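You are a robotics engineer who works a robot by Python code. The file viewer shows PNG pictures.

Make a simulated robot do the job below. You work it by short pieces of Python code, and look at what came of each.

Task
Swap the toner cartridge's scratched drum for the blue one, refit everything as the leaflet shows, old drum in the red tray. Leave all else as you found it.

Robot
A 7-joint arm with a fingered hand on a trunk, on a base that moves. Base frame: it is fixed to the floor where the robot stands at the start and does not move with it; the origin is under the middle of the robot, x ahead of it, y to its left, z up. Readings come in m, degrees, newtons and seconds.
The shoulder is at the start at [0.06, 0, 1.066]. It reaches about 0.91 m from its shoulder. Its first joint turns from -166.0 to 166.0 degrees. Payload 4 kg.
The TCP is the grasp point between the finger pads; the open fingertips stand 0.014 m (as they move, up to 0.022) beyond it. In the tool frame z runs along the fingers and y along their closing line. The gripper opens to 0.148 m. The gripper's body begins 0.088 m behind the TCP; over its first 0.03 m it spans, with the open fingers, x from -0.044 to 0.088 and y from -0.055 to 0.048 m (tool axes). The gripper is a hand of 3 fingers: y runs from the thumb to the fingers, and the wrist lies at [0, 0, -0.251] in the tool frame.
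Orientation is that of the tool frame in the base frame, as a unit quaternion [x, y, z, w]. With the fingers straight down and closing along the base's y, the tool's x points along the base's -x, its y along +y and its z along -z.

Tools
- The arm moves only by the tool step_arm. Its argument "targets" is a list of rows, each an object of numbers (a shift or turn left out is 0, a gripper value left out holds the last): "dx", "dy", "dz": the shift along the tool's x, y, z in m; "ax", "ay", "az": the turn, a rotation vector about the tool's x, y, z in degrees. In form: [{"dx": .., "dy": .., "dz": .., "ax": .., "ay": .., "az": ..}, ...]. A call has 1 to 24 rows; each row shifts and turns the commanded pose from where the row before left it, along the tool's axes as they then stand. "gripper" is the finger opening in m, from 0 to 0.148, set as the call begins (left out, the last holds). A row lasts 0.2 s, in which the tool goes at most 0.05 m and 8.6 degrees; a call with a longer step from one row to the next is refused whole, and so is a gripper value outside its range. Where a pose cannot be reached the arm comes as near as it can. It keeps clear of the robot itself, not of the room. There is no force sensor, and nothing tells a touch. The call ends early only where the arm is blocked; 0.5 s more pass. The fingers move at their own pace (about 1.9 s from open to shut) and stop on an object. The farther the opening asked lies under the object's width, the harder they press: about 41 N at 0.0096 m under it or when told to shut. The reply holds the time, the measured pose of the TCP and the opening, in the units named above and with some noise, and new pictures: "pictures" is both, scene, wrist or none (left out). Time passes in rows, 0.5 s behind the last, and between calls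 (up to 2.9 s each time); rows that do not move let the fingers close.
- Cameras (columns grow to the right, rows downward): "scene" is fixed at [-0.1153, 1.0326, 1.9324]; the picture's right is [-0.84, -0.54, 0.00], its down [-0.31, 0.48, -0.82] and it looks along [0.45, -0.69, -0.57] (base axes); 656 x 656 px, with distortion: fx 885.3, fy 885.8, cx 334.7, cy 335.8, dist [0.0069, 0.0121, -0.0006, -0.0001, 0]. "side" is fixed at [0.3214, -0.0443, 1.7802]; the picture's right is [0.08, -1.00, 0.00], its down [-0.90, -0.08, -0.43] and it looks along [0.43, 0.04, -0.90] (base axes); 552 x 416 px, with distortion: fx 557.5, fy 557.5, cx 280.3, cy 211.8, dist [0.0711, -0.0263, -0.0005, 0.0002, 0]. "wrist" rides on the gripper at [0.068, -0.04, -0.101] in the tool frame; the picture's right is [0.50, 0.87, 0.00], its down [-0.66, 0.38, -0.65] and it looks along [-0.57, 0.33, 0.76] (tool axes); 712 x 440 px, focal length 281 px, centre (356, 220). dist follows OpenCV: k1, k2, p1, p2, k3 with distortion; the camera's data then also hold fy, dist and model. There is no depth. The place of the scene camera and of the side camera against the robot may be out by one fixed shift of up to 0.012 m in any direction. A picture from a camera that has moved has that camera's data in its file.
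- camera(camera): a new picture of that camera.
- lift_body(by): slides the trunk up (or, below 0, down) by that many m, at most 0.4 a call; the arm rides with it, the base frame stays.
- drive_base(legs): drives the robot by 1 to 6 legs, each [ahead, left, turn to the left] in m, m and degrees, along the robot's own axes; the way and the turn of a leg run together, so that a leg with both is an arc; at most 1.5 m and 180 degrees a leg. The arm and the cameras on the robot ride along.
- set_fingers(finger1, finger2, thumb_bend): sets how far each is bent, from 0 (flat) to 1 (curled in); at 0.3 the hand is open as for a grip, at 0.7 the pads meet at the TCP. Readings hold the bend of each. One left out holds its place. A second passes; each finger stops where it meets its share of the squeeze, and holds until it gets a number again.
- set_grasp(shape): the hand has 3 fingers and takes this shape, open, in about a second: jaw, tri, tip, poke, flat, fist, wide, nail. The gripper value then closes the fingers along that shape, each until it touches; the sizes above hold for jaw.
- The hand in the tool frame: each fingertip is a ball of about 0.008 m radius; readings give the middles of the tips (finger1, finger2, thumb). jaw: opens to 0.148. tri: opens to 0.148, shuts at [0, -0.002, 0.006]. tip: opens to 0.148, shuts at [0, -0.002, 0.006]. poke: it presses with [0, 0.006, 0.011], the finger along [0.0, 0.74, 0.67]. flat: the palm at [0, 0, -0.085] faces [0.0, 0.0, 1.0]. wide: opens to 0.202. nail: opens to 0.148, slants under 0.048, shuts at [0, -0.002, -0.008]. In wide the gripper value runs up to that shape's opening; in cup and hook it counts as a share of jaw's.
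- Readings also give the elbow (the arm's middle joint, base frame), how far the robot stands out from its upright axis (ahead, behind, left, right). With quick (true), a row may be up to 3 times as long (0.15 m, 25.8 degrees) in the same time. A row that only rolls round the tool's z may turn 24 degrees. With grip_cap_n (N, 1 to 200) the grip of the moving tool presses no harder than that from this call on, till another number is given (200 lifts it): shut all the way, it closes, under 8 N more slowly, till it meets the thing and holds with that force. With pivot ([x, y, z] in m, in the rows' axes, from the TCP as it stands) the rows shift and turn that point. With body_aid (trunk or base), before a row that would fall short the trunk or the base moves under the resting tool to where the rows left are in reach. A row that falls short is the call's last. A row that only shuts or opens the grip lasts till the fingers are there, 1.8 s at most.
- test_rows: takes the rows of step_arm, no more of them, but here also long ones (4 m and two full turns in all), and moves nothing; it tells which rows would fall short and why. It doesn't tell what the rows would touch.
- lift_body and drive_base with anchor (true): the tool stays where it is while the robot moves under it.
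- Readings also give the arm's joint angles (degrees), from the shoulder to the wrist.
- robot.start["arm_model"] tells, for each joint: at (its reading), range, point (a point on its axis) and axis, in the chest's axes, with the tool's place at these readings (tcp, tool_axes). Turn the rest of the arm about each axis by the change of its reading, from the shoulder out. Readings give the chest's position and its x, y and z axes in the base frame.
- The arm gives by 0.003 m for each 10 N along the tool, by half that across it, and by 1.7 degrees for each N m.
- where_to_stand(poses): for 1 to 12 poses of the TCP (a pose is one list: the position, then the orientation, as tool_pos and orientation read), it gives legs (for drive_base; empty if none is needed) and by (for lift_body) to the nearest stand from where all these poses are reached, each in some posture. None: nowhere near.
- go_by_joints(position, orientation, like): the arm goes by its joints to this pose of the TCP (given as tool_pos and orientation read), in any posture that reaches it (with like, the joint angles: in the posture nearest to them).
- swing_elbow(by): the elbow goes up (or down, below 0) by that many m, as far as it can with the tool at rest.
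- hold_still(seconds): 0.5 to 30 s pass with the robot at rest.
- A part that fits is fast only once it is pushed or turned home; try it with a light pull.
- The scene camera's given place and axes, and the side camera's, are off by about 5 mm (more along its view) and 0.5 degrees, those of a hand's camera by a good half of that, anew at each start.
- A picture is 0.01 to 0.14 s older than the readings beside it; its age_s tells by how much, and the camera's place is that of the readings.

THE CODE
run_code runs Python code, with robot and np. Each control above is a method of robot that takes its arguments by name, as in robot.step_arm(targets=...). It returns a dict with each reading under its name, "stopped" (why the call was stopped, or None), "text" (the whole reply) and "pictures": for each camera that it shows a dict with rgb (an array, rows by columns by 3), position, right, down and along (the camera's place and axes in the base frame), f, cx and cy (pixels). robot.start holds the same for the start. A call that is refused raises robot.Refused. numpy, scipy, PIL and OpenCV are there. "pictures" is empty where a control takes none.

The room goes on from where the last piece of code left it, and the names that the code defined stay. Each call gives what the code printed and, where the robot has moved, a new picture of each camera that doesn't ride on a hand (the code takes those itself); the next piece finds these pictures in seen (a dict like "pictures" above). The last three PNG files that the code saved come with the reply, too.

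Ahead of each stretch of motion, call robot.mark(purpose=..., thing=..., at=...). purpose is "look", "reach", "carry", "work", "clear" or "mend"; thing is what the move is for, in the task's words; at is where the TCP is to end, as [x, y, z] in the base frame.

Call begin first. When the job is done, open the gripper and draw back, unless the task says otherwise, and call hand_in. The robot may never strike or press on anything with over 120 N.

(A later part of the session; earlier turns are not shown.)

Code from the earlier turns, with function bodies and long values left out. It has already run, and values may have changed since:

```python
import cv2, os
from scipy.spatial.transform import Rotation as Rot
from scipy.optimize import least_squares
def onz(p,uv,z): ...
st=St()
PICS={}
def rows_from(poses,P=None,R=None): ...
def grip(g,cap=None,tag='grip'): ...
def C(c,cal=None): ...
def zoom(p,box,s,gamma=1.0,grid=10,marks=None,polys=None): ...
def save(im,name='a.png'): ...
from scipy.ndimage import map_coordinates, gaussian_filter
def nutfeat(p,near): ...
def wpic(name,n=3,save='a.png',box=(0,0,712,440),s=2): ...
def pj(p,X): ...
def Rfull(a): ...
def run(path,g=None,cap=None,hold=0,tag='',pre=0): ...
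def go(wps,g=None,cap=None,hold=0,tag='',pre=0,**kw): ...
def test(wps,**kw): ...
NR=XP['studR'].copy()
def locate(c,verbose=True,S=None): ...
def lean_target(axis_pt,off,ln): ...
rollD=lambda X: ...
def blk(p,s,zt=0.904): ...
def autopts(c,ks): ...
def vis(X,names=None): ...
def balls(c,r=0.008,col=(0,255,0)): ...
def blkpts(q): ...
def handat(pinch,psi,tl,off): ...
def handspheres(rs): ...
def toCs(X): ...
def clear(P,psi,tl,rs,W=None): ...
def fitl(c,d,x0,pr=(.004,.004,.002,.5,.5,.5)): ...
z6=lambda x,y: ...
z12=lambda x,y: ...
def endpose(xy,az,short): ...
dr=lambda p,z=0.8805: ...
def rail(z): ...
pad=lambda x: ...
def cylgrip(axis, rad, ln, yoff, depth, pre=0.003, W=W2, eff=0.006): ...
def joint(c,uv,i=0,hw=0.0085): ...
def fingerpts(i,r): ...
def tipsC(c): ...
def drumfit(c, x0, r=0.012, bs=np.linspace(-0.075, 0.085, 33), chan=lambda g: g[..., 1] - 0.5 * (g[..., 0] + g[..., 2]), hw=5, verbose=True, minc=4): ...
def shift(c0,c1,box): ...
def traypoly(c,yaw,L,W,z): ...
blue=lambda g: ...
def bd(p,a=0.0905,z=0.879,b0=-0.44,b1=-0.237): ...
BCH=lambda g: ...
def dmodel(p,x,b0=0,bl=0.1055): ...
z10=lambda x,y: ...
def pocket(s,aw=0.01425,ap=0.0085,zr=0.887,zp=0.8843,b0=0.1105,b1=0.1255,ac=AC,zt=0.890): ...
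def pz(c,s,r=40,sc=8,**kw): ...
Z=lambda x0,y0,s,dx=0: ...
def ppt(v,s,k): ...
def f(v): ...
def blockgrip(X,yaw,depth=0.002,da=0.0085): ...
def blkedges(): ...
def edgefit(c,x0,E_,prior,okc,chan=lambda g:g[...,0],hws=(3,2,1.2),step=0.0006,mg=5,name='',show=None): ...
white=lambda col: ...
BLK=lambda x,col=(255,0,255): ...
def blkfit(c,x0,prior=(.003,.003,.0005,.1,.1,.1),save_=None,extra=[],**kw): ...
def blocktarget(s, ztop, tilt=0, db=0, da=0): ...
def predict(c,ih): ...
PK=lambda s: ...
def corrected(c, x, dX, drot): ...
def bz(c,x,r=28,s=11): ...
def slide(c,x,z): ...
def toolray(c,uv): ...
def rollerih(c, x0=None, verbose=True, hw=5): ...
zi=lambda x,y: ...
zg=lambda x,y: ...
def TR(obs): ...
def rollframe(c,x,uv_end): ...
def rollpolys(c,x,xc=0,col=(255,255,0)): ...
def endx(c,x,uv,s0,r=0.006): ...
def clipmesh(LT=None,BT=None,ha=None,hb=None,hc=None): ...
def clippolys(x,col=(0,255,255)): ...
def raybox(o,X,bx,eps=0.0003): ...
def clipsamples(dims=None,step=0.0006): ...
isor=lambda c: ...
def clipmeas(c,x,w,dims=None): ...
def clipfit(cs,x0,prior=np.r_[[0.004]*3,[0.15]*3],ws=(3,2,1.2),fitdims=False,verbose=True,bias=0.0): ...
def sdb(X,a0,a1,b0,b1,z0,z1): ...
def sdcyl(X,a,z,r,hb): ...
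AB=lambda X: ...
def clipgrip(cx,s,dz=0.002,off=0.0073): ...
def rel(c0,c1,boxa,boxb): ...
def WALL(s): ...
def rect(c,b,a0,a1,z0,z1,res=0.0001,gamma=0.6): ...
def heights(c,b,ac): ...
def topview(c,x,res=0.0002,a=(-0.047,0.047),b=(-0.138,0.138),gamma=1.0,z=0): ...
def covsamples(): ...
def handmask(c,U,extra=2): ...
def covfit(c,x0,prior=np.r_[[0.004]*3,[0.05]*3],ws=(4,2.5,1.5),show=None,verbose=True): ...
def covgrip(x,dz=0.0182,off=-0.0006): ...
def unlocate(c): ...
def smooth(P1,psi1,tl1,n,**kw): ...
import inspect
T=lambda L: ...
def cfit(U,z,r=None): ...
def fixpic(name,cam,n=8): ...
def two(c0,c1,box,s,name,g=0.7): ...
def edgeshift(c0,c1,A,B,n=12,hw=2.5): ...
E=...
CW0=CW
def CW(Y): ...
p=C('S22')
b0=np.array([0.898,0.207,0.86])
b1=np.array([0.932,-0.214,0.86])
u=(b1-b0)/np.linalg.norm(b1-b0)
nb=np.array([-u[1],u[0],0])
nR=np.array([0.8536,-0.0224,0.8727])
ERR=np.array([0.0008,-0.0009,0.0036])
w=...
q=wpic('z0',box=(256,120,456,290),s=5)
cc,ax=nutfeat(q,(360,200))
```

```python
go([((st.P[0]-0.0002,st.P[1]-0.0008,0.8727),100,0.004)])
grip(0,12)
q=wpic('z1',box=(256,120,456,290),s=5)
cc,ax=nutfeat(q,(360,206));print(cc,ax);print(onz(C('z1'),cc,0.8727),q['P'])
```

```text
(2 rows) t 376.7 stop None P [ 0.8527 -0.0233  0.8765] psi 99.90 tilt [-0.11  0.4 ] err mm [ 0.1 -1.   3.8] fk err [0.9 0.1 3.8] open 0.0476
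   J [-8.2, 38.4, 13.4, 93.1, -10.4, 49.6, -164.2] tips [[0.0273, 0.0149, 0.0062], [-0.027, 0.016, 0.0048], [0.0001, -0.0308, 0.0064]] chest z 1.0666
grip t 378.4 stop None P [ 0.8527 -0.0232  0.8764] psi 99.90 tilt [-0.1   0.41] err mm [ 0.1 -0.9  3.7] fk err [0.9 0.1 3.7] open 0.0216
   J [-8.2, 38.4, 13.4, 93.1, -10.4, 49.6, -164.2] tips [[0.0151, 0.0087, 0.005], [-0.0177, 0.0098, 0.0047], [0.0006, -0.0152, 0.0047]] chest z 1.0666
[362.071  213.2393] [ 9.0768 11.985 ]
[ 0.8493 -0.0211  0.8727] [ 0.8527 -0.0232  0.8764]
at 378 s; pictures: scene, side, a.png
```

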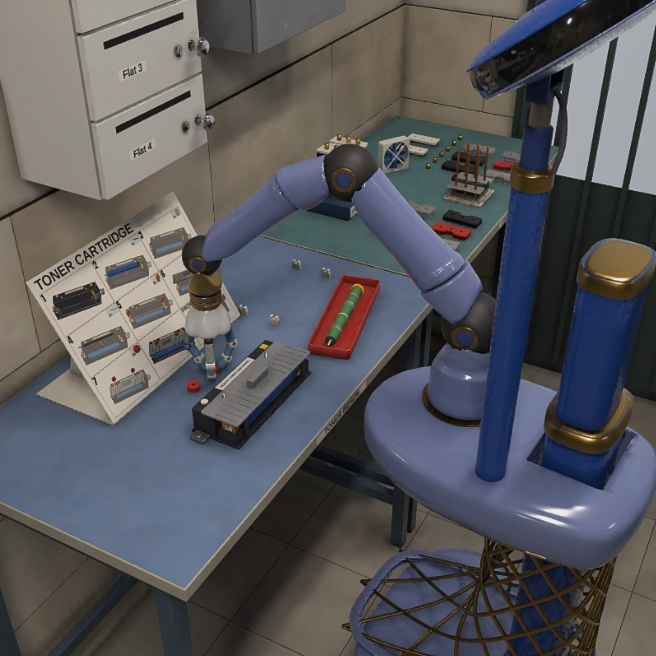

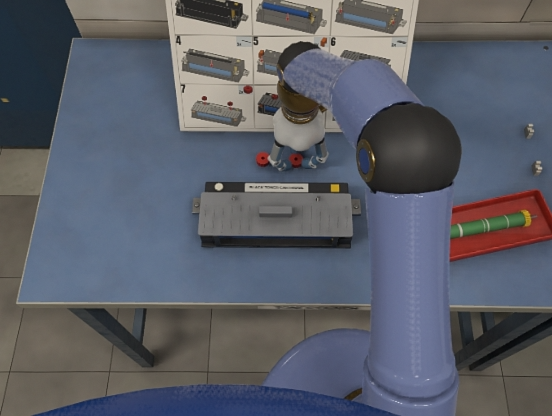

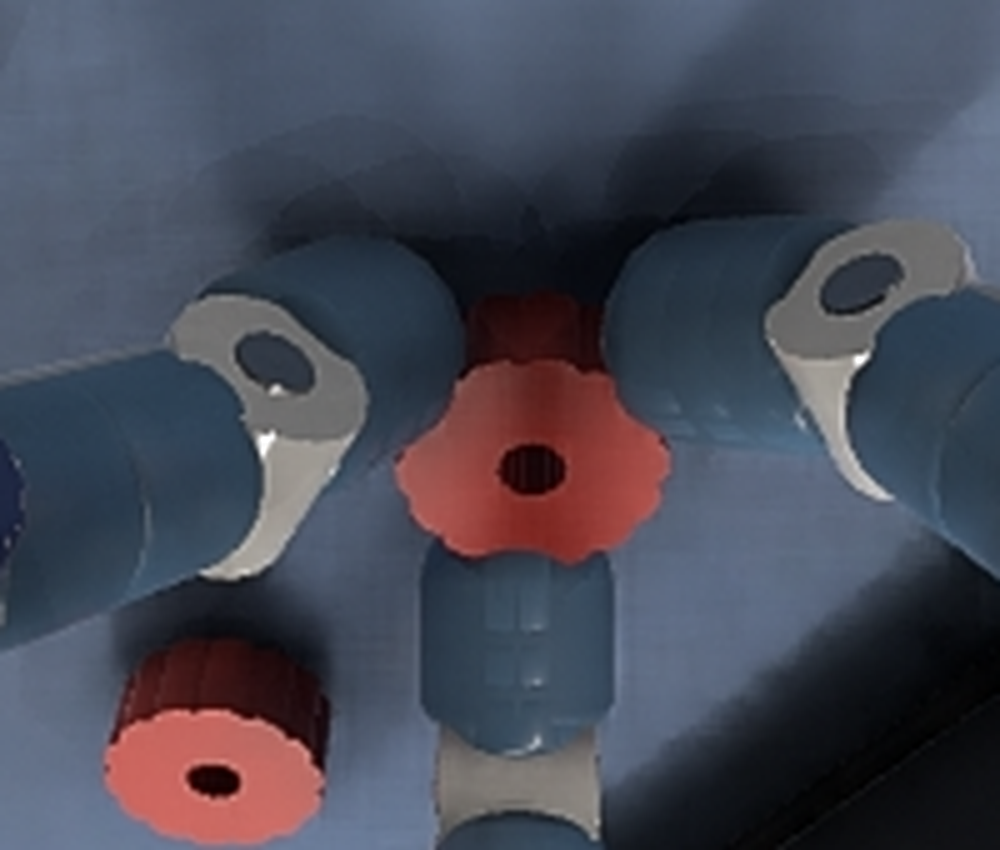

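```python
p=C('z0');rgb=PICS['z0']['rgb'].astype(np.float32);ctr=onz(p,nutfeat(PICS['z0'],(360,198))[0],0.8722)
th=np.radians(np.arange(0,360,1.5));rr=np.arange(0.002,0.016,0.00005)
Xg=ctr+np.stack([np.outer(np.cos(th),rr),np.outer(np.sin(th),rr),np.zeros((len(th),len(rr)))],-1)
U=pj(p,Xg.reshape(-1,3)).reshape(len(th),len(rr),2).astype(np.float32)
V=cv2.remap(rgb[...,0],U[...,0],U[...,1],cv2.INTER_CUBIC);dv=np.gradient(gaussian_filter(V,(0,4)),axis=1)
ro=rr[160+dv[:,160:].argmin(1)];ri=rr[dv[:,:60].argmax(1)]
F=np.abs(np.fft.rfft(ro-ro.mean()));print(ro.mean(),ro.min(),ro.max(),ri.mean(),ri.std(),np.argsort(-F)[:5],np.sort(-F)[:5]/-120)
im=np.clip(cv2.remap(rgb,U[...,0],U[...,1],cv2.INTER_CUBIC),0,255).astype(np.uint8).transpose(1,0,2)
save(cv2.resize(im,None,fx=5,fy=2.5),'a.png')
save(np.hstack([cv2.resize(PICS[c]['rgb'][165:245,320:400],None,fx=8,fy=8,interpolation=cv2.INTER_CUBIC) for c in ('z1','l9')]),'b.png')
```

```text
0.012797500000000028 0.012000000000000026 0.013500000000000031 0.0032143750000000037 0.0001876155893709267 [ 1 14 28 13 15] [0.0003 0.0003 0.0001 0.0001 0.    ]
at 378 s; pictures: a.png, b.png
```

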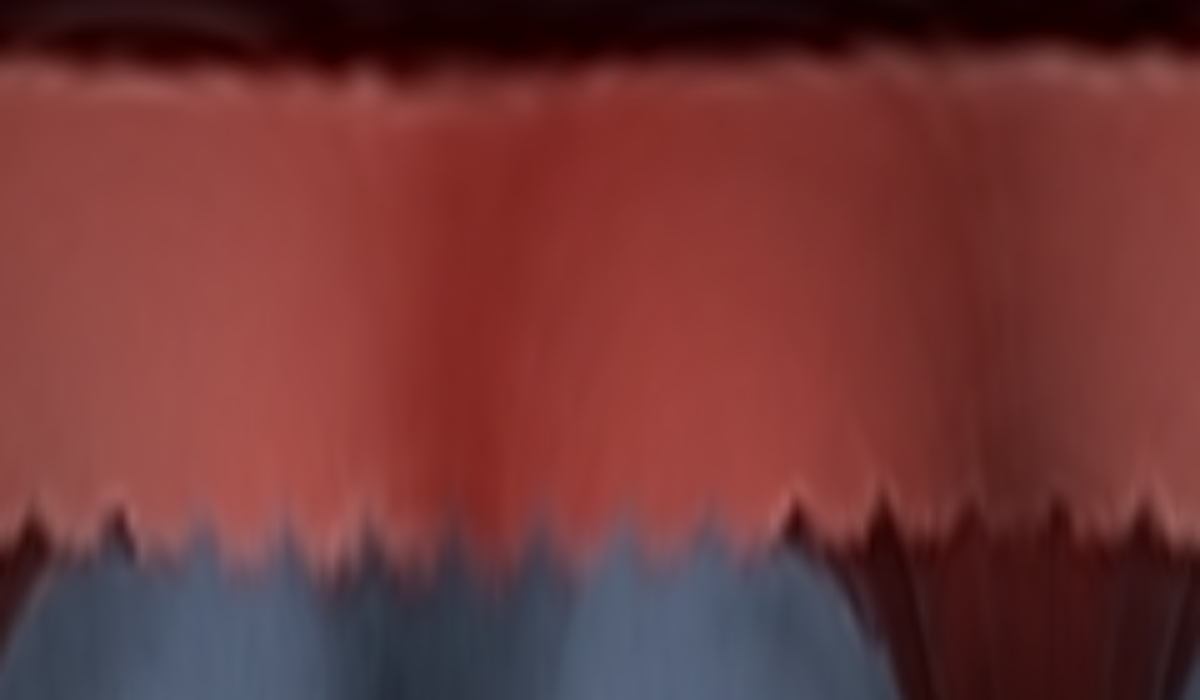

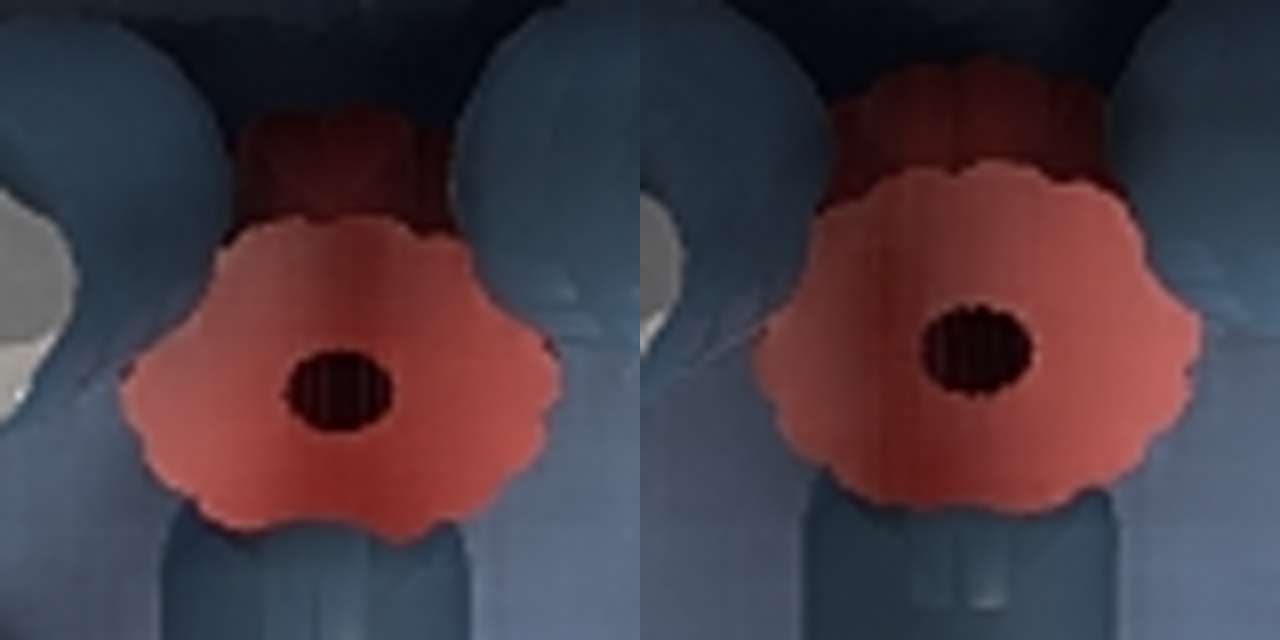

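```python
Fc=np.fft.rfft(ro-ro.mean())/120;ph=-np.angle(Fc[14])/14
NR0=0.0128;NA=abs(Fc[14]);NB=(Fc[28]*np.exp(1j*28*ph)).real;print(NA,NB)
rn=lambda t:NR0+NA*np.cos(14*t)+NB*np.cos(28*t)
def nutfit(c,y0=None,H=0.0095,show=None,verbose=True,tprior=0.2,freeH=False,bite=True):
    """nut top centre in TOOL frame, tilt (about tool x,y), lobe phase (about tool z)"""
    p=C(c);q=PICS[c];rgb=q['rgb'].astype(np.float32);P_=lambda X:pj(p,q['P']+X@q['R'].T)
    if y0 is None:
        cc,_=nutfeat(q,(360,208));o,d=toolray(c,cc);X=o+d*(0.0037-o[2])/d[2];y0=np.r_[X,0,0,0]
    y=np.r_[y0[:6],H];az=np.radians(np.arange(0,360,3.));camaz=np.arctan2(-0.04,0.068)
    da=lambda a,b:np.abs((a-b+np.pi)%(2*np.pi)-np.pi)
    def model(y,a,k):
        r=np.where(k==1,0.0032,rn(a-y[5]));M=np.c_[r*np.cos(a),r*np.sin(a),np.where(k==2,y[6],0)]
        return y[:3]+Rot.from_rotvec([y[3],y[4],0]).apply(M)
    vis=np.ones(len(az),bool)
    for t in q['tips']:
        v=t[:2]-y[:2]
        if np.linalg.norm(v)<0.0225: vis&=da(az,np.arctan2(v[1],v[0]))>np.radians(36)
    vb=vis&(da(az,camaz)<np.radians(40))
    A=np.r_[az[vis],az[::3],az[vb]];K=np.r_[[0]*vis.sum(),[1]*len(az[::3]),[2]*vb.sum()]
    red=rgb[...,0]
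    def meas(y,w):
        U=P_(model(y,A,K));c0=P_(y[None,:3]+np.outer(K==2,[0,0,1])*y[6]);a=np.c_[np.cos(A),np.sin(A),0*A]*0.013
        t=P_(y[:3]+a+np.c_[-a[:,1],a[:,0],0*A]*1e-3)-P_(y[:3]+a);n=np.c_[-t[:,1],t[:,0]];n/=np.linalg.norm(n,axis=1,keepdims=True);n*=np.sign((n*(U-c0)).sum(1))[:,None]
        oo=np.arange(-w-1,w+1.01,0.1);Zz=(U[:,None]+oo[None,:,None]*n[:,None]).astype(np.float32)
        V=cv2.remap(red,Zz[...,0],Zz[...,1],cv2.INTER_CUBIC);dv=np.gradient(gaussian_filter(V,(0,3)),axis=1)*10*np.where(K==1,1,-1)[:,None]
        i=10+dv[:,10:-10].argmax(1);ok=(dv[np.arange(len(i)),i]>4)&(i>10)&(i<len(oo)-11);return U+oo[i][:,None]*n,n,ok
    best=None
    for k,w in enumerate((3,2,1.5)):
        M,n,ok=meas(y,w);c_=[]
        for ph0 in (np.arange(4)*np.pi/28 if k<2 else [y[5]]):
            y1=y.copy();y1[5]=ph0
            r=least_squares(lambda y:np.r_[((P_(model(y,A[ok],K[ok]))-M[ok])*n[ok]).sum(1)/0.25,(y[:3]-y0[:3])/0.004,y[3:5]/tprior,(y[6]-H)/(0.01 if freeH else 1e-5)],y1,x_scale=[1e-3]*3+[.02]*3+[1e-3],loss='soft_l1');c_.append(r)
        r=min(c_,key=lambda r:r.cost);y=r.x
    sd=np.sqrt(np.diag(np.linalg.inv(r.jac.T@r.jac)));y[5]%=2*np.pi/14
    Xw=q['P']+q['R']@y[:3];up=q['R']@Rot.from_rotvec([y[3],y[4],0]).apply([0,0,-1])
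    if verbose: print(c,'nut tool',(y[:3]*1000).round(1),'tilt',np.degrees(y[3:5]).round(1),'phase %.1f'%np.degrees(y[5]),'H %.1f'%(y[6]*1000),'sd',(sd[:3]*1000).round(2),np.degrees(sd[3:6]).round(1),'res',np.median(np.abs(r.fun[:-6]*.25)).round(2),'world',Xw.round(4),'up',np.degrees(up[:2]).round(1))
    if show: save(zoom(p,(320,165,400,245),10,0.8,10,marks=[(m,(0,255,0)) for m in M[ok][::2]]),show)
    return y
for c,y0 in (('z0',np.r_[0.0005,0,0.0105,0,0,0]),('l1',None),('l4',None),('l6',None)): nutfit(c,y0,freeH=True,tprior=0.005)
```

```text
0.00029044016523452104 -0.00010843088915931436
z0 nut tool [ 1.   0.1 10. ] tilt [-0.3  0.2] phase 2.1 H 11.2 sd [0.12 0.07 0.19] [0.2 0.2 0.2] res 0.11 world [ 0.8539 -0.0225  0.8719] up [ 0.4 -0.1]
l1 nut tool [ 0.6 -0.3  2.8] tilt [-0.  -0.1] phase 23.6 H 10.7 sd [0.12 0.08 0.19] [0.2 0.2 0.2] res 0.12 world [0.7379 0.0766 0.9274] up [ 0.3 -0.2]
l4 nut tool [ 0.8 -0.7  1.4] tilt [ 0.2 -0.1] phase 7.7 H 10.8 sd [0.13 0.08 0.19] [0.2 0.2 0.2] res 0.11 world [0.7379 0.0766 0.9292] up [ 0.1 -0.2]
l6 nut tool [ 1.1 -0.5  1.5] tilt [ 0. -0.] phase 1.9 H 11.0 sd [0.12 0.07 0.18] [0.2 0.2 0.2] res 0.1 world [0.7379 0.0766 0.9303] up [0.2 0. ]
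at 378 s; pictures: none, as the robot has not moved
```

```python
import functools
nutfit0=nutfit
def nutfit(c,y0=None,**k): k.setdefault('H',0.0109);return nutfit0(c,y0,**k)
for c in ('l1','l3','l5','l7','l8','l9','n0','n1','n2','n3','n4','n5'): nutfit(c)
yn=nutfit('z1',show='a.png')
```

```text
l1 nut tool [ 0.4 -0.2  3.1] tilt [-0.3 -0.5] phase 23.6 H 10.9 sd [0.1  0.06 0.16] [0.2 0.2 0.2] res 0.14 world [0.7377 0.0766 0.9271] up [ 0.8 -0.3]
l3 nut tool [ 0.7 -0.3  3.4] tilt [ 0.1 -0.1] phase 15.1 H 10.9 sd [0.11 0.07 0.17] [0.3 0.3 0.3] res 0.11 world [0.7387 0.0768 0.9308] up [-0.1 -0.7]
l5 nut tool [ 0.9 -0.5  2.1] tilt [ 0.2 -0. ] phase 8.5 H 10.9 sd [0.1  0.06 0.16] [0.3 0.3 0.3] res 0.1 world [0.7386 0.0767 0.9316] up [-0.1 -0.7]
l7 nut tool [1.9 0.2 1.2] tilt [ 0.7 -2.1] phase 0.2 H 10.9 sd [0.1  0.06 0.15] [0.3 0.3 0.3] res 0.1 world [0.7395 0.0761 0.9349] up [ 1.5 -2.3]
l8 nut tool [ 4.3 -1.  -1.8] tilt [0.4 0.8] phase 0.7 H 10.9 sd [0.17 0.11 0.27] [0.4 0.4 0.5] res 0.17 world [0.7414 0.0748 0.9581] up [-1.  -0.2]
l9 nut tool [1.7 0.2 0.9] tilt [ 0. -1.] phase 2.8 H 10.9 sd [0.11 0.07 0.16] [0.3 0.3 0.3] res 0.1 world [0.8482 0.0392 0.8746] up [ 0.2 -0.9]
n0 nut tool [0.8 0.6 4. ] tilt [ 0.3 -0.2] phase 10.4 H 10.9 sd [0.12 0.08 0.19] [0.4 0.3 0.4] res 0.15 world [ 0.7494 -0.0667  0.9274] up [ 0.3 -0.3]
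n1 nut tool [0.4 0.3 1.8] tilt [0.9 1.4] phase 11.2 H 10.9 sd [0.16 0.1  0.23] [0.4 0.3 0.4] res 0.17 world [ 0.7493 -0.0654  0.9292] up [ 0.  -1.5]
n2 nut tool [0.  0.8 2.1] tilt [-0.9  0.8] phase 8.9 H 10.9 sd [0.21 0.13 0.32] [0.6 0.4 0.8] res 0.28 world [ 0.7499 -0.0676  0.9297] up [0.8 1. ]
n3 nut tool [ 0.3 -0.3  2.7] tilt [ 0.8 -0.6] phase 15.7 H 10.9 sd [0.12 0.08 0.2 ] [0.4 0.3 0.4] res 0.15 world [ 0.7499 -0.067   0.9302] up [-0.3 -0.3]
n4 nut tool [-0.7  1.3  3.8] tilt [ 0.6 -0.4] phase 2.0 H 10.9 sd [0.12 0.08 0.18] [0.4 0.3 0.3] res 0.1 world [ 0.7497 -0.0667  0.9304] up [-0.3 -0.7]
n5 nut tool [ 1.1 -0.7  3.7] tilt [ 0.6 -0.4] phase 16.1 H 10.9 sd [0.12 0.07 0.18] [0.4 0.3 0.3] res 0.1 world [ 0.7499 -0.0667  0.9318] up [-0.1 -0.8]
z1 nut tool [-1.8  2.5  2.3] tilt [0.  0.7] phase 3.9 H 10.9 sd [0.15 0.09 0.21] [0.4 0.4 0.4] res 0.1 world [ 0.85   -0.0218  0.8741] up [-0.   0.3]
at 378 s; pictures: a.png
```

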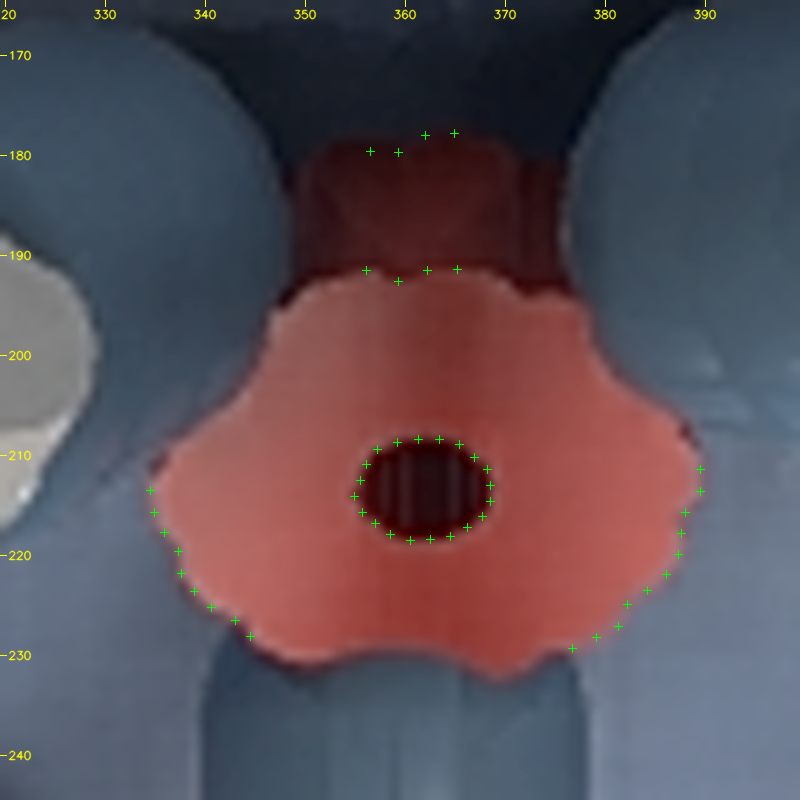

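```python
robot.mark(purpose='carry',thing='red nut (right)',at=[0.7494,-0.0666,0.935])
smooth(st.P+[0,0,0.016],st.psi,st.tl,3)
wpic('z2',save=None);yn=nutfit('z2',yn,show='a.png')
```

```text
(3 rows) t 379.4 stop None P [ 0.8542 -0.023   0.8923] psi 99.83 tilt [-0.01  0.43] err mm [ 1.6 -0.7  3.6] fk err [ 1.9 -0.1  4.3] open 0.0216
   J [-7.8, 36.9, 13.9, 92.4, -10.1, 51.7, -164.5] tips [[0.0151, 0.0087, 0.005], [-0.0177, 0.0098, 0.0047], [0.0006, -0.0152, 0.0047]] chest z 1.0666
z2 nut tool [-1.2  2.1  1.5] tilt [-0.2  1.5] phase 3.8 H 10.9 sd [0.12 0.07 0.17] [0.4 0.3 0.4] res 0.1 world [ 0.8519 -0.0222  0.8908] up [-0.   1.1]
at 379 s; pictures: scene, side, a.png
```

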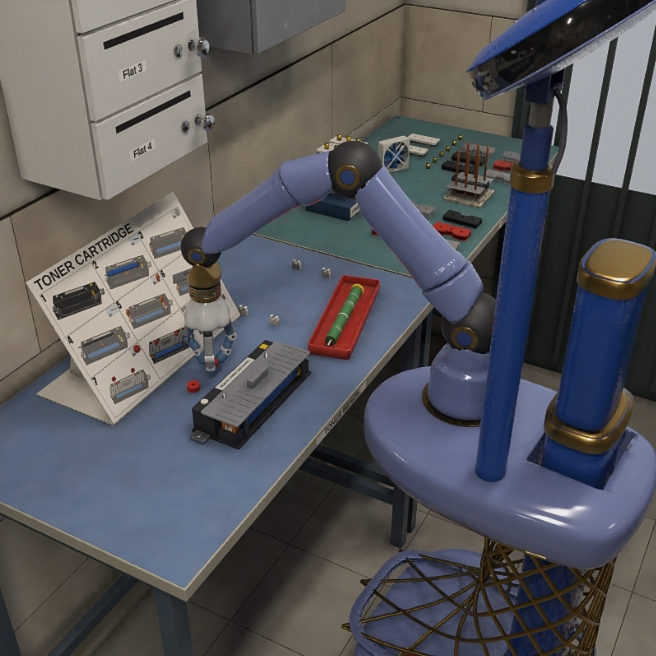

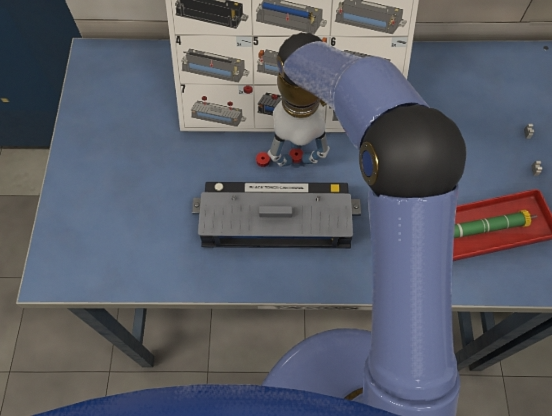

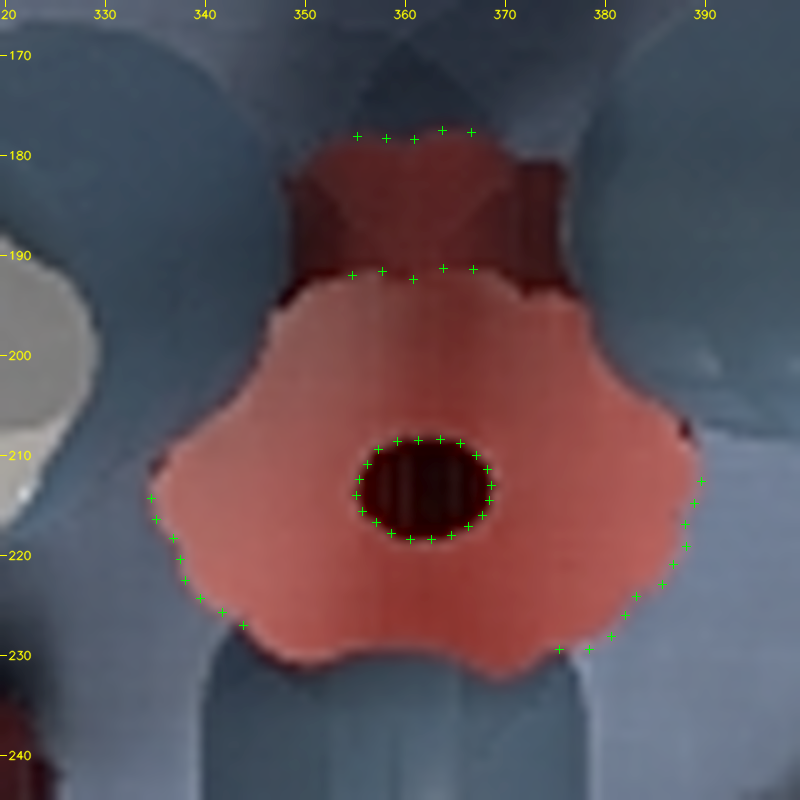

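```python
nh=np.array([-0.0020,0.0026,0.0027]);ERR=np.array([0.0008,-0.0009,0.0036])
def over(N,nh,ztop,psi,tl=(0,0)): return np.array([N[0],N[1],ztop])-Rfull(np.r_[0,0,0,psi,tl])@nh-ERR
Pn=over(NR,nh,0.942,100);print(Pn)
go([((st.P[0]-0.01,st.P[1]-0.004,0.952),100,0.022),((Pn[0]+0.004,Pn[1]+0.002,0.954),100,0.025),(Pn,100,0.008)],rad=0.035)
wpic('z3',save='b.png');locate('z3');yn=nutfit('z3',yn,show='a.png')
q=PICS['z3'];print(q['P']+q['R']@nh-NR)
```

```text
[ 0.7515 -0.0672  0.9411]
 (9 rows) t 381.7 stop None P [ 0.7528 -0.0685  0.9451] psi 99.92 tilt [-0.18  0.23] err mm [ 1.4 -1.3  4. ] fk err [ 1.3 -0.7  3.9] open 0.0213
   J [-1.3, 16.4, 17.0, 115.3, -6.0, 49.2, -168.2] tips [[0.0148, 0.0103, 0.0051], [-0.0177, 0.0098, 0.0047], [0.0006, -0.0152, 0.0047]] chest z 1.0666
  located z3 [ 0.7522 -0.0687  0.9448] [-0.6 -0.2 -0.3] n 75 med res 0.07 cmd err [ 0.7 -1.5  3.7]
z3 nut tool [-0.6  1.6  0.5] tilt [-1.3  1.1] phase 3.9 H 10.9 sd [0.15 0.1  0.23] [0.5 0.4 0.5] res 0.26 world [ 0.7505 -0.0683  0.9442] up [1.3 1. ]
[-0.0001 -0.0006  0.0166]
at 382 s; pictures: scene, side, b.png, a.png
```

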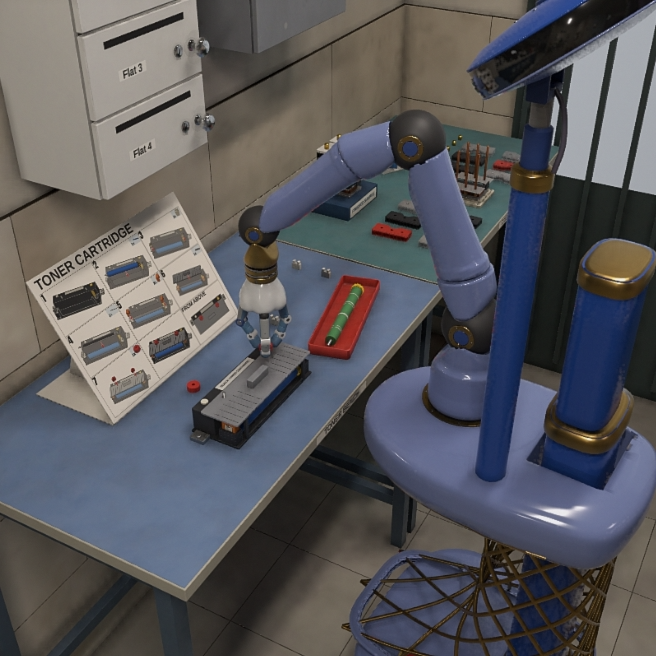

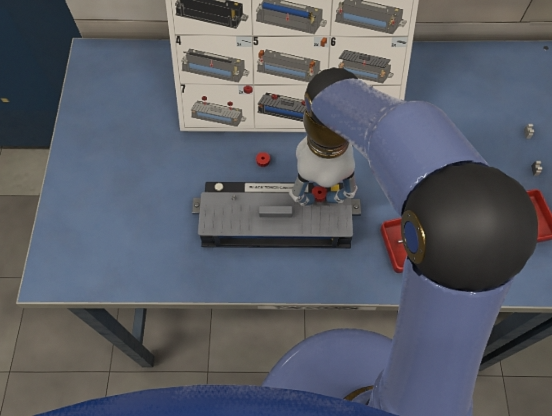

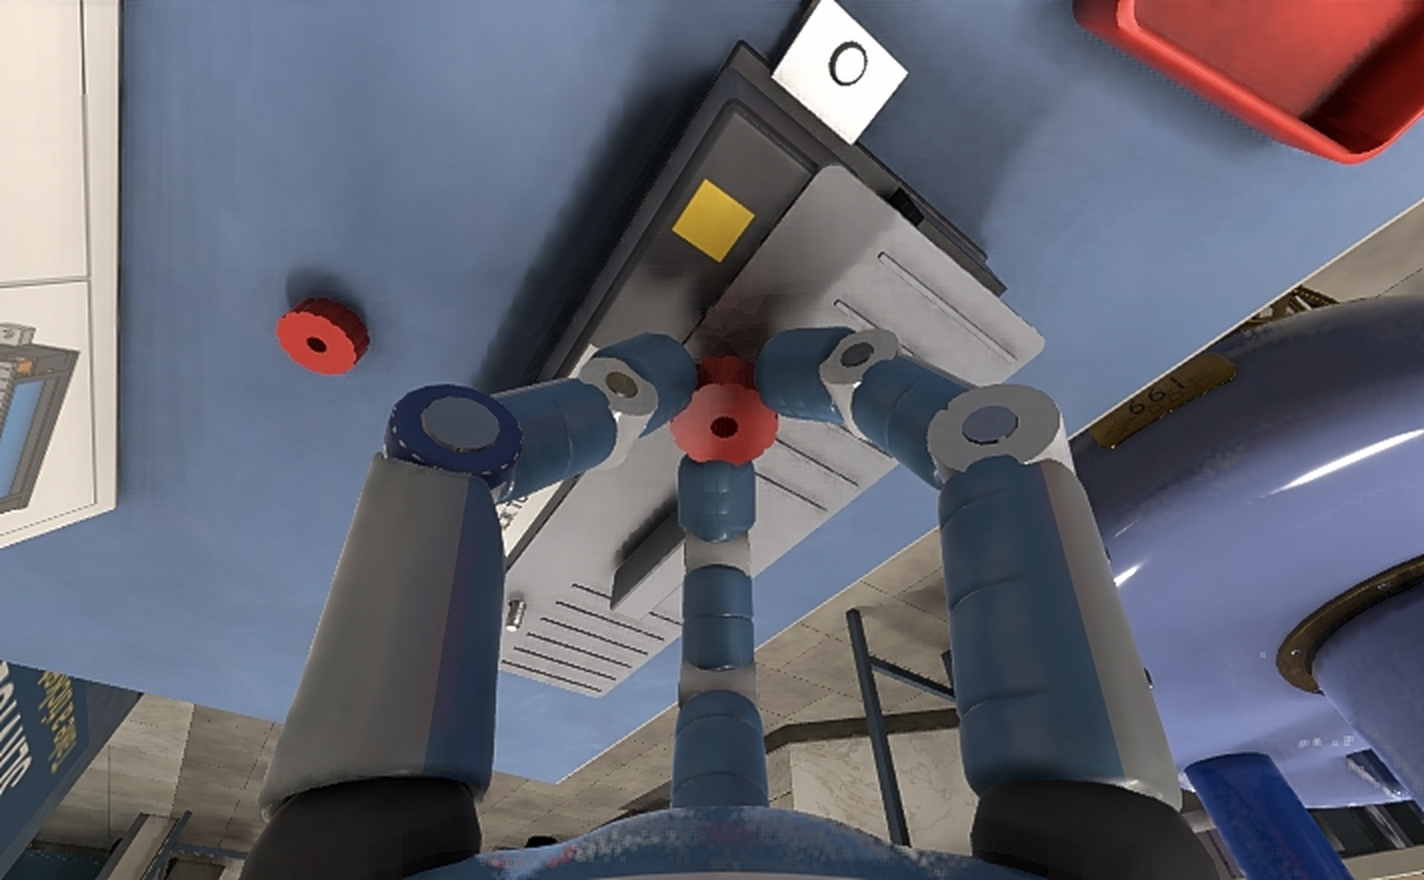

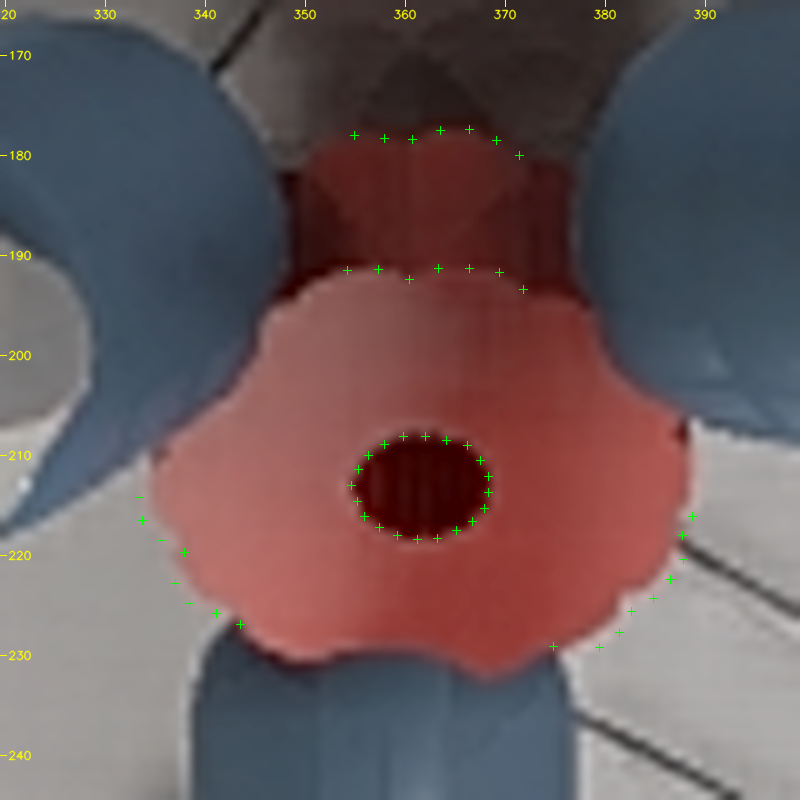

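```python
src=inspect.getsource(nutfit0).replace("def nutfit(","def nutfit0(").replace("V=cv2.remap(red,Zz[...,0],Zz[...,1],cv2.INTER_CUBIC);","V=np.where(((K==0)&(da(A,camaz)>1.0))[:,None]|(K==2)[:,None],cv2.remap(red-rgb[...,1],Zz[...,0],Zz[...,1],cv2.INTER_CUBIC),cv2.remap(red,Zz[...,0],Zz[...,1],cv2.INTER_CUBIC));")
exec(src)
for c in ('l1','l3','l4','l5','l6','l9','n0','n3','n4','n5','z1','z2','z3'): nutfit(c)
def nuth(c,z):
    cc,_=nutfeat(PICS[c],(361,210));o,d=toolray(c,cc);return o+d*(z-o[2])/d[2]
for z in (0.002,0.0027,0.0035): a=nuth('z3',z);print(a*1000,(q['P']+q['R']@a-NR)*1000)
```

```text
l1 nut tool [ 0.8 -0.4  2.6] tilt [ 0. -0.] phase 23.5 H 10.9 sd [0.09 0.06 0.15] [0.2 0.2 0.2] res 0.18 world [0.7381 0.0766 0.9276] up [ 0.2 -0.2]
l3 nut tool [ 0.8 -0.3  3.2] tilt [-0.   0.1] phase 15.0 H 10.9 sd [0.12 0.08 0.19] [0.4 0.3 0.3] res 0.17 world [0.7389 0.0768 0.931 ] up [-0.2 -0.4]
l4 nut tool [ 0.9 -0.8  1.2] tilt [-0.2  0.1] phase 7.7 H 10.9 sd [0.09 0.06 0.14] [0.2 0.2 0.2] res 0.11 world [0.7381 0.0766 0.9295] up [0.2 0.3]
l5 nut tool [ 1.  -0.6  2. ] tilt [0.2 0.3] phase 8.2 H 10.9 sd [0.11 0.07 0.17] [0.4 0.3 0.3] res 0.1 world [0.7387 0.0767 0.9317] up [-0.3 -0.6]
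l6 nut tool [ 1.2 -0.6  1.3] tilt [ 0.2 -0.2] phase 2.0 H 10.9 sd [0.09 0.06 0.14] [0.2 0.2 0.2] res 0.14 world [0.7381 0.0766 0.9305] up [ 0.3 -0.2]
l9 nut tool [1.6 0.2 1. ] tilt [-0.2 -0.9] phase 2.8 H 10.9 sd [0.11 0.07 0.18] [0.4 0.3 0.3] res 0.13 world [0.8482 0.0393 0.8745] up [ 0.4 -0.8]
n0 nut tool [1.1 0.4 3.6] tilt [0.6 0.3] phase 10.4 H 10.9 sd [0.12 0.08 0.19] [0.4 0.3 0.3] res 0.16 world [ 0.7497 -0.0668  0.9278] up [-0.3 -0.1]
n3 nut tool [ 0.  -0.1  3.2] tilt [ 0.1 -0.5] phase 15.4 H 10.9 sd [0.13 0.08 0.2 ] [0.4 0.3 0.4] res 0.16 world [ 0.7496 -0.0669  0.9297] up [0.2 0.1]
n4 nut tool [-1.   1.5  4.2] tilt [-0.3 -0.1] phase 1.6 H 10.9 sd [0.13 0.08 0.19] [0.4 0.3 0.3] res 0.11 world [ 0.7494 -0.0666  0.93  ] up [0.1 0. ]
n5 nut tool [ 0.9 -0.6  4. ] tilt [-0.   0.2] phase 16.1 H 10.9 sd [0.11 0.07 0.18] [0.4 0.3 0.3] res 0.1 world [ 0.7497 -0.0667  0.9315] up [-0.1  0.1]
z1 nut tool [-1.8  2.4  2.2] tilt [0.2 0.9] phase 4.0 H 10.9 sd [0.14 0.09 0.2 ] [0.4 0.4 0.4] res 0.11 world [ 0.85   -0.0219  0.8742] up [-0.3  0.4]
z2 nut tool [-1.6  2.4  2.1] tilt [0.4 1.1] phase 3.9 H 10.9 sd [0.14 0.09 0.2 ] [0.4 0.4 0.4] res 0.11 world [ 0.8516 -0.0218  0.8902] up [-0.6  0.6]
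z3 nut tool [-1.8  2.3  2.5] tilt [0.3 1.1] phase 5.7 H 10.9 sd [0.14 0.09 0.2 ] [0.4 0.3 0.4] res 0.11 world [ 0.7496 -0.0673  0.9423] up [-0.3  0.8]
[-1.1448  2.2518  2.    ] [ 0.4064 -1.3646 17.262 ]
[-1.6333  2.5519  2.7   ] [ 0.0245 -0.9322 16.565 ]
[-2.1917  2.8948  3.5   ] [-0.4119 -0.438  15.7683]
at 382 s; pictures: none, as the robot has not moved
```

```python
A=np.r_[st.P,st.psi,st.tl];B=A+[0.0,0.0009,-0.009,0,0,0];path=[]
for fxy,fz in [(0.7,0.1),(1,0.28),(1,0.5),(1,0.72),(1,0.9),(1,1)]:
    a=A+(B-A)*fxy;a[2]=A[2]+(B[2]-A[2])*fz;path.append(a)
run(path)
wpic('z4',save=None);locate('z4');yn=nutfit('z4',yn,show='a.png')
```

```text
(6 rows) t 383.1 stop None P [ 0.7519 -0.0672  0.9349] psi 99.93 tilt [-0.28  0.17] err mm [ 0.5 -0.9  2.8] fk err [ 1.  -0.6  3.2] open 0.0213
   J [-1.6, 17.5, 16.9, 115.8, -6.5, 47.8, -167.6] tips [[0.0148, 0.0103, 0.0051], [-0.0177, 0.0098, 0.0047], [0.0006, -0.0152, 0.0047]] chest z 1.0666
  located z4 [ 0.7523 -0.0675  0.9349] [ 0.4 -0.3 -0. ] n 64 med res 0.02 cmd err [ 0.8 -1.2  2.8]
z4 nut tool [-1.7  2.8  2.6] tilt [1.1 1. ] phase 5.2 H 10.9 sd [0.13 0.08 0.19] [0.4 0.3 0.4] res 0.11 world [ 0.7492 -0.0663  0.9323] up [-0.9  0.7]
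at 383 s; pictures: scene, side, a.png
```

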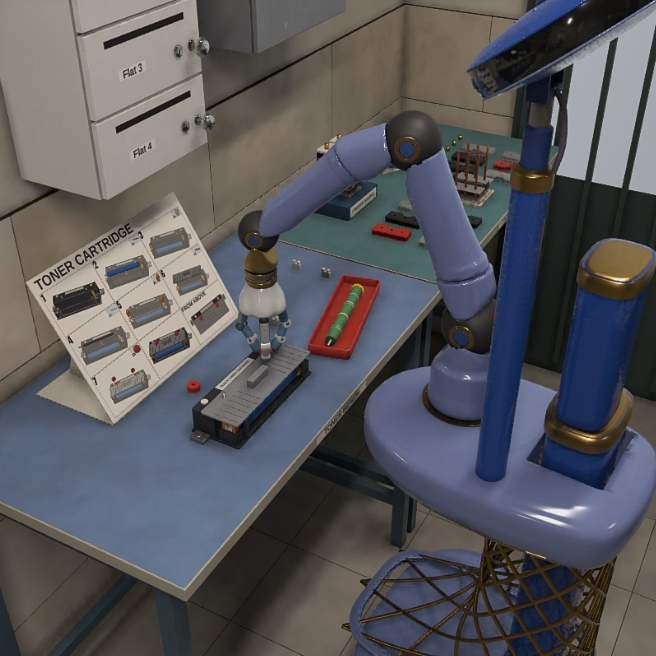

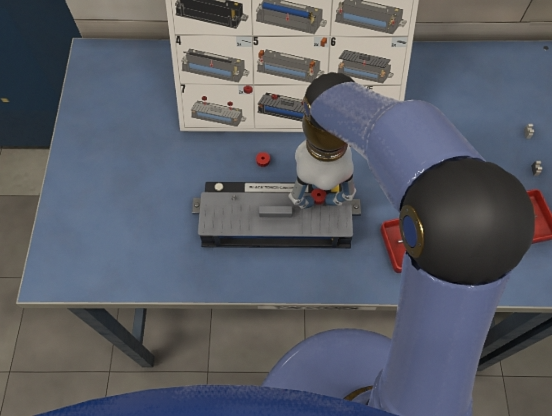

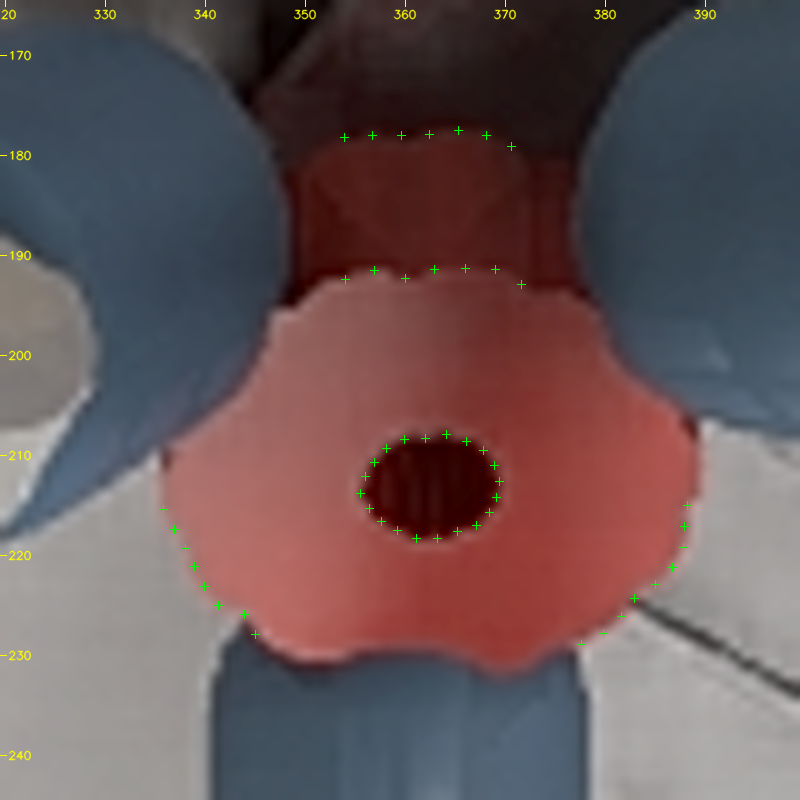

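```python
def strokepath(psi1,dz,nh=np.zeros(3),P0=None,psi0=None,step=23.5):
    P0=st.P if P0 is None else P0;psi0=st.psi if psi0 is None else psi0
    Rr=lambda s:Rfull(np.r_[0,0,0,s,st.tl]);ax=P0+Rr(psi0)@nh;d=psi1-psi0
    n=int(np.ceil(abs(d)/step));wt=np.ones(n+1);wt[0]=wt[-1]=.5;f=np.cumsum(wt)/wt.sum()
    return [np.r_[ax-Rr(psi0+d*a)@nh+[0,0,dz*a],psi0+d*a] for a in f]
print(st.tl)
nh=np.array([-0.0016,0.0026,0.0027])
robot.mark(purpose='work',thing='red nut (right)',at=[0.7494,-0.0666,0.9305])
P0=st.P+[0,0,-0.002]
path=[np.r_[st.P+[0,0,-0.001],st.psi],np.r_[P0,st.psi]]+strokepath(-238,-0.001,nh,P0)
print(robot.test_rows(targets=rows_from([(a[:3],Rfull(np.r_[a,st.tl])) for a in path]))['text'])
run(path)
wpic('z5',save='b.png');locate('z5');yn=nutfit('z5',yn,show='a.png')
```

```text
[0. 0.]
every row is in reach
fingertips at the last pose, as now bent (base frame): [[0.752, -0.084, 0.927], [0.734, -0.056, 0.927], [0.765, -0.058, 0.927]]
 (18 rows) t 387.1 stop None P [ 0.7528 -0.0664  0.9327] psi -238.10 tilt [0.07 0.26] err mm [ 1.1 -1.3  3.6] fk err [ 1.2 -0.7  4.2] open 0.021
   J [-55.4, 22.9, -46.4, 116.1, 22.0, 49.7, 144.9] tips [[0.0143, 0.009, 0.005], [-0.0177, 0.0098, 0.0047], [-0.0003, -0.0142, 0.0046]] chest z 1.0656
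  located z5 [ 0.753  -0.0667  0.933 ] [ 0.2 -0.3  0.3] n 103 med res 0.11 cmd err [ 1.3 -1.6  3.9]
z5 nut tool [-1.9  3.   2.2] tilt [-0.7  0.2] phase 5.2 H 10.9 sd [0.14 0.09 0.2 ] [0.4 0.3 0.4] res 0.12 world [ 0.7494 -0.0667  0.9308] up [0.4 0.5]
at 387 s; pictures: scene, side, b.png, a.png
```

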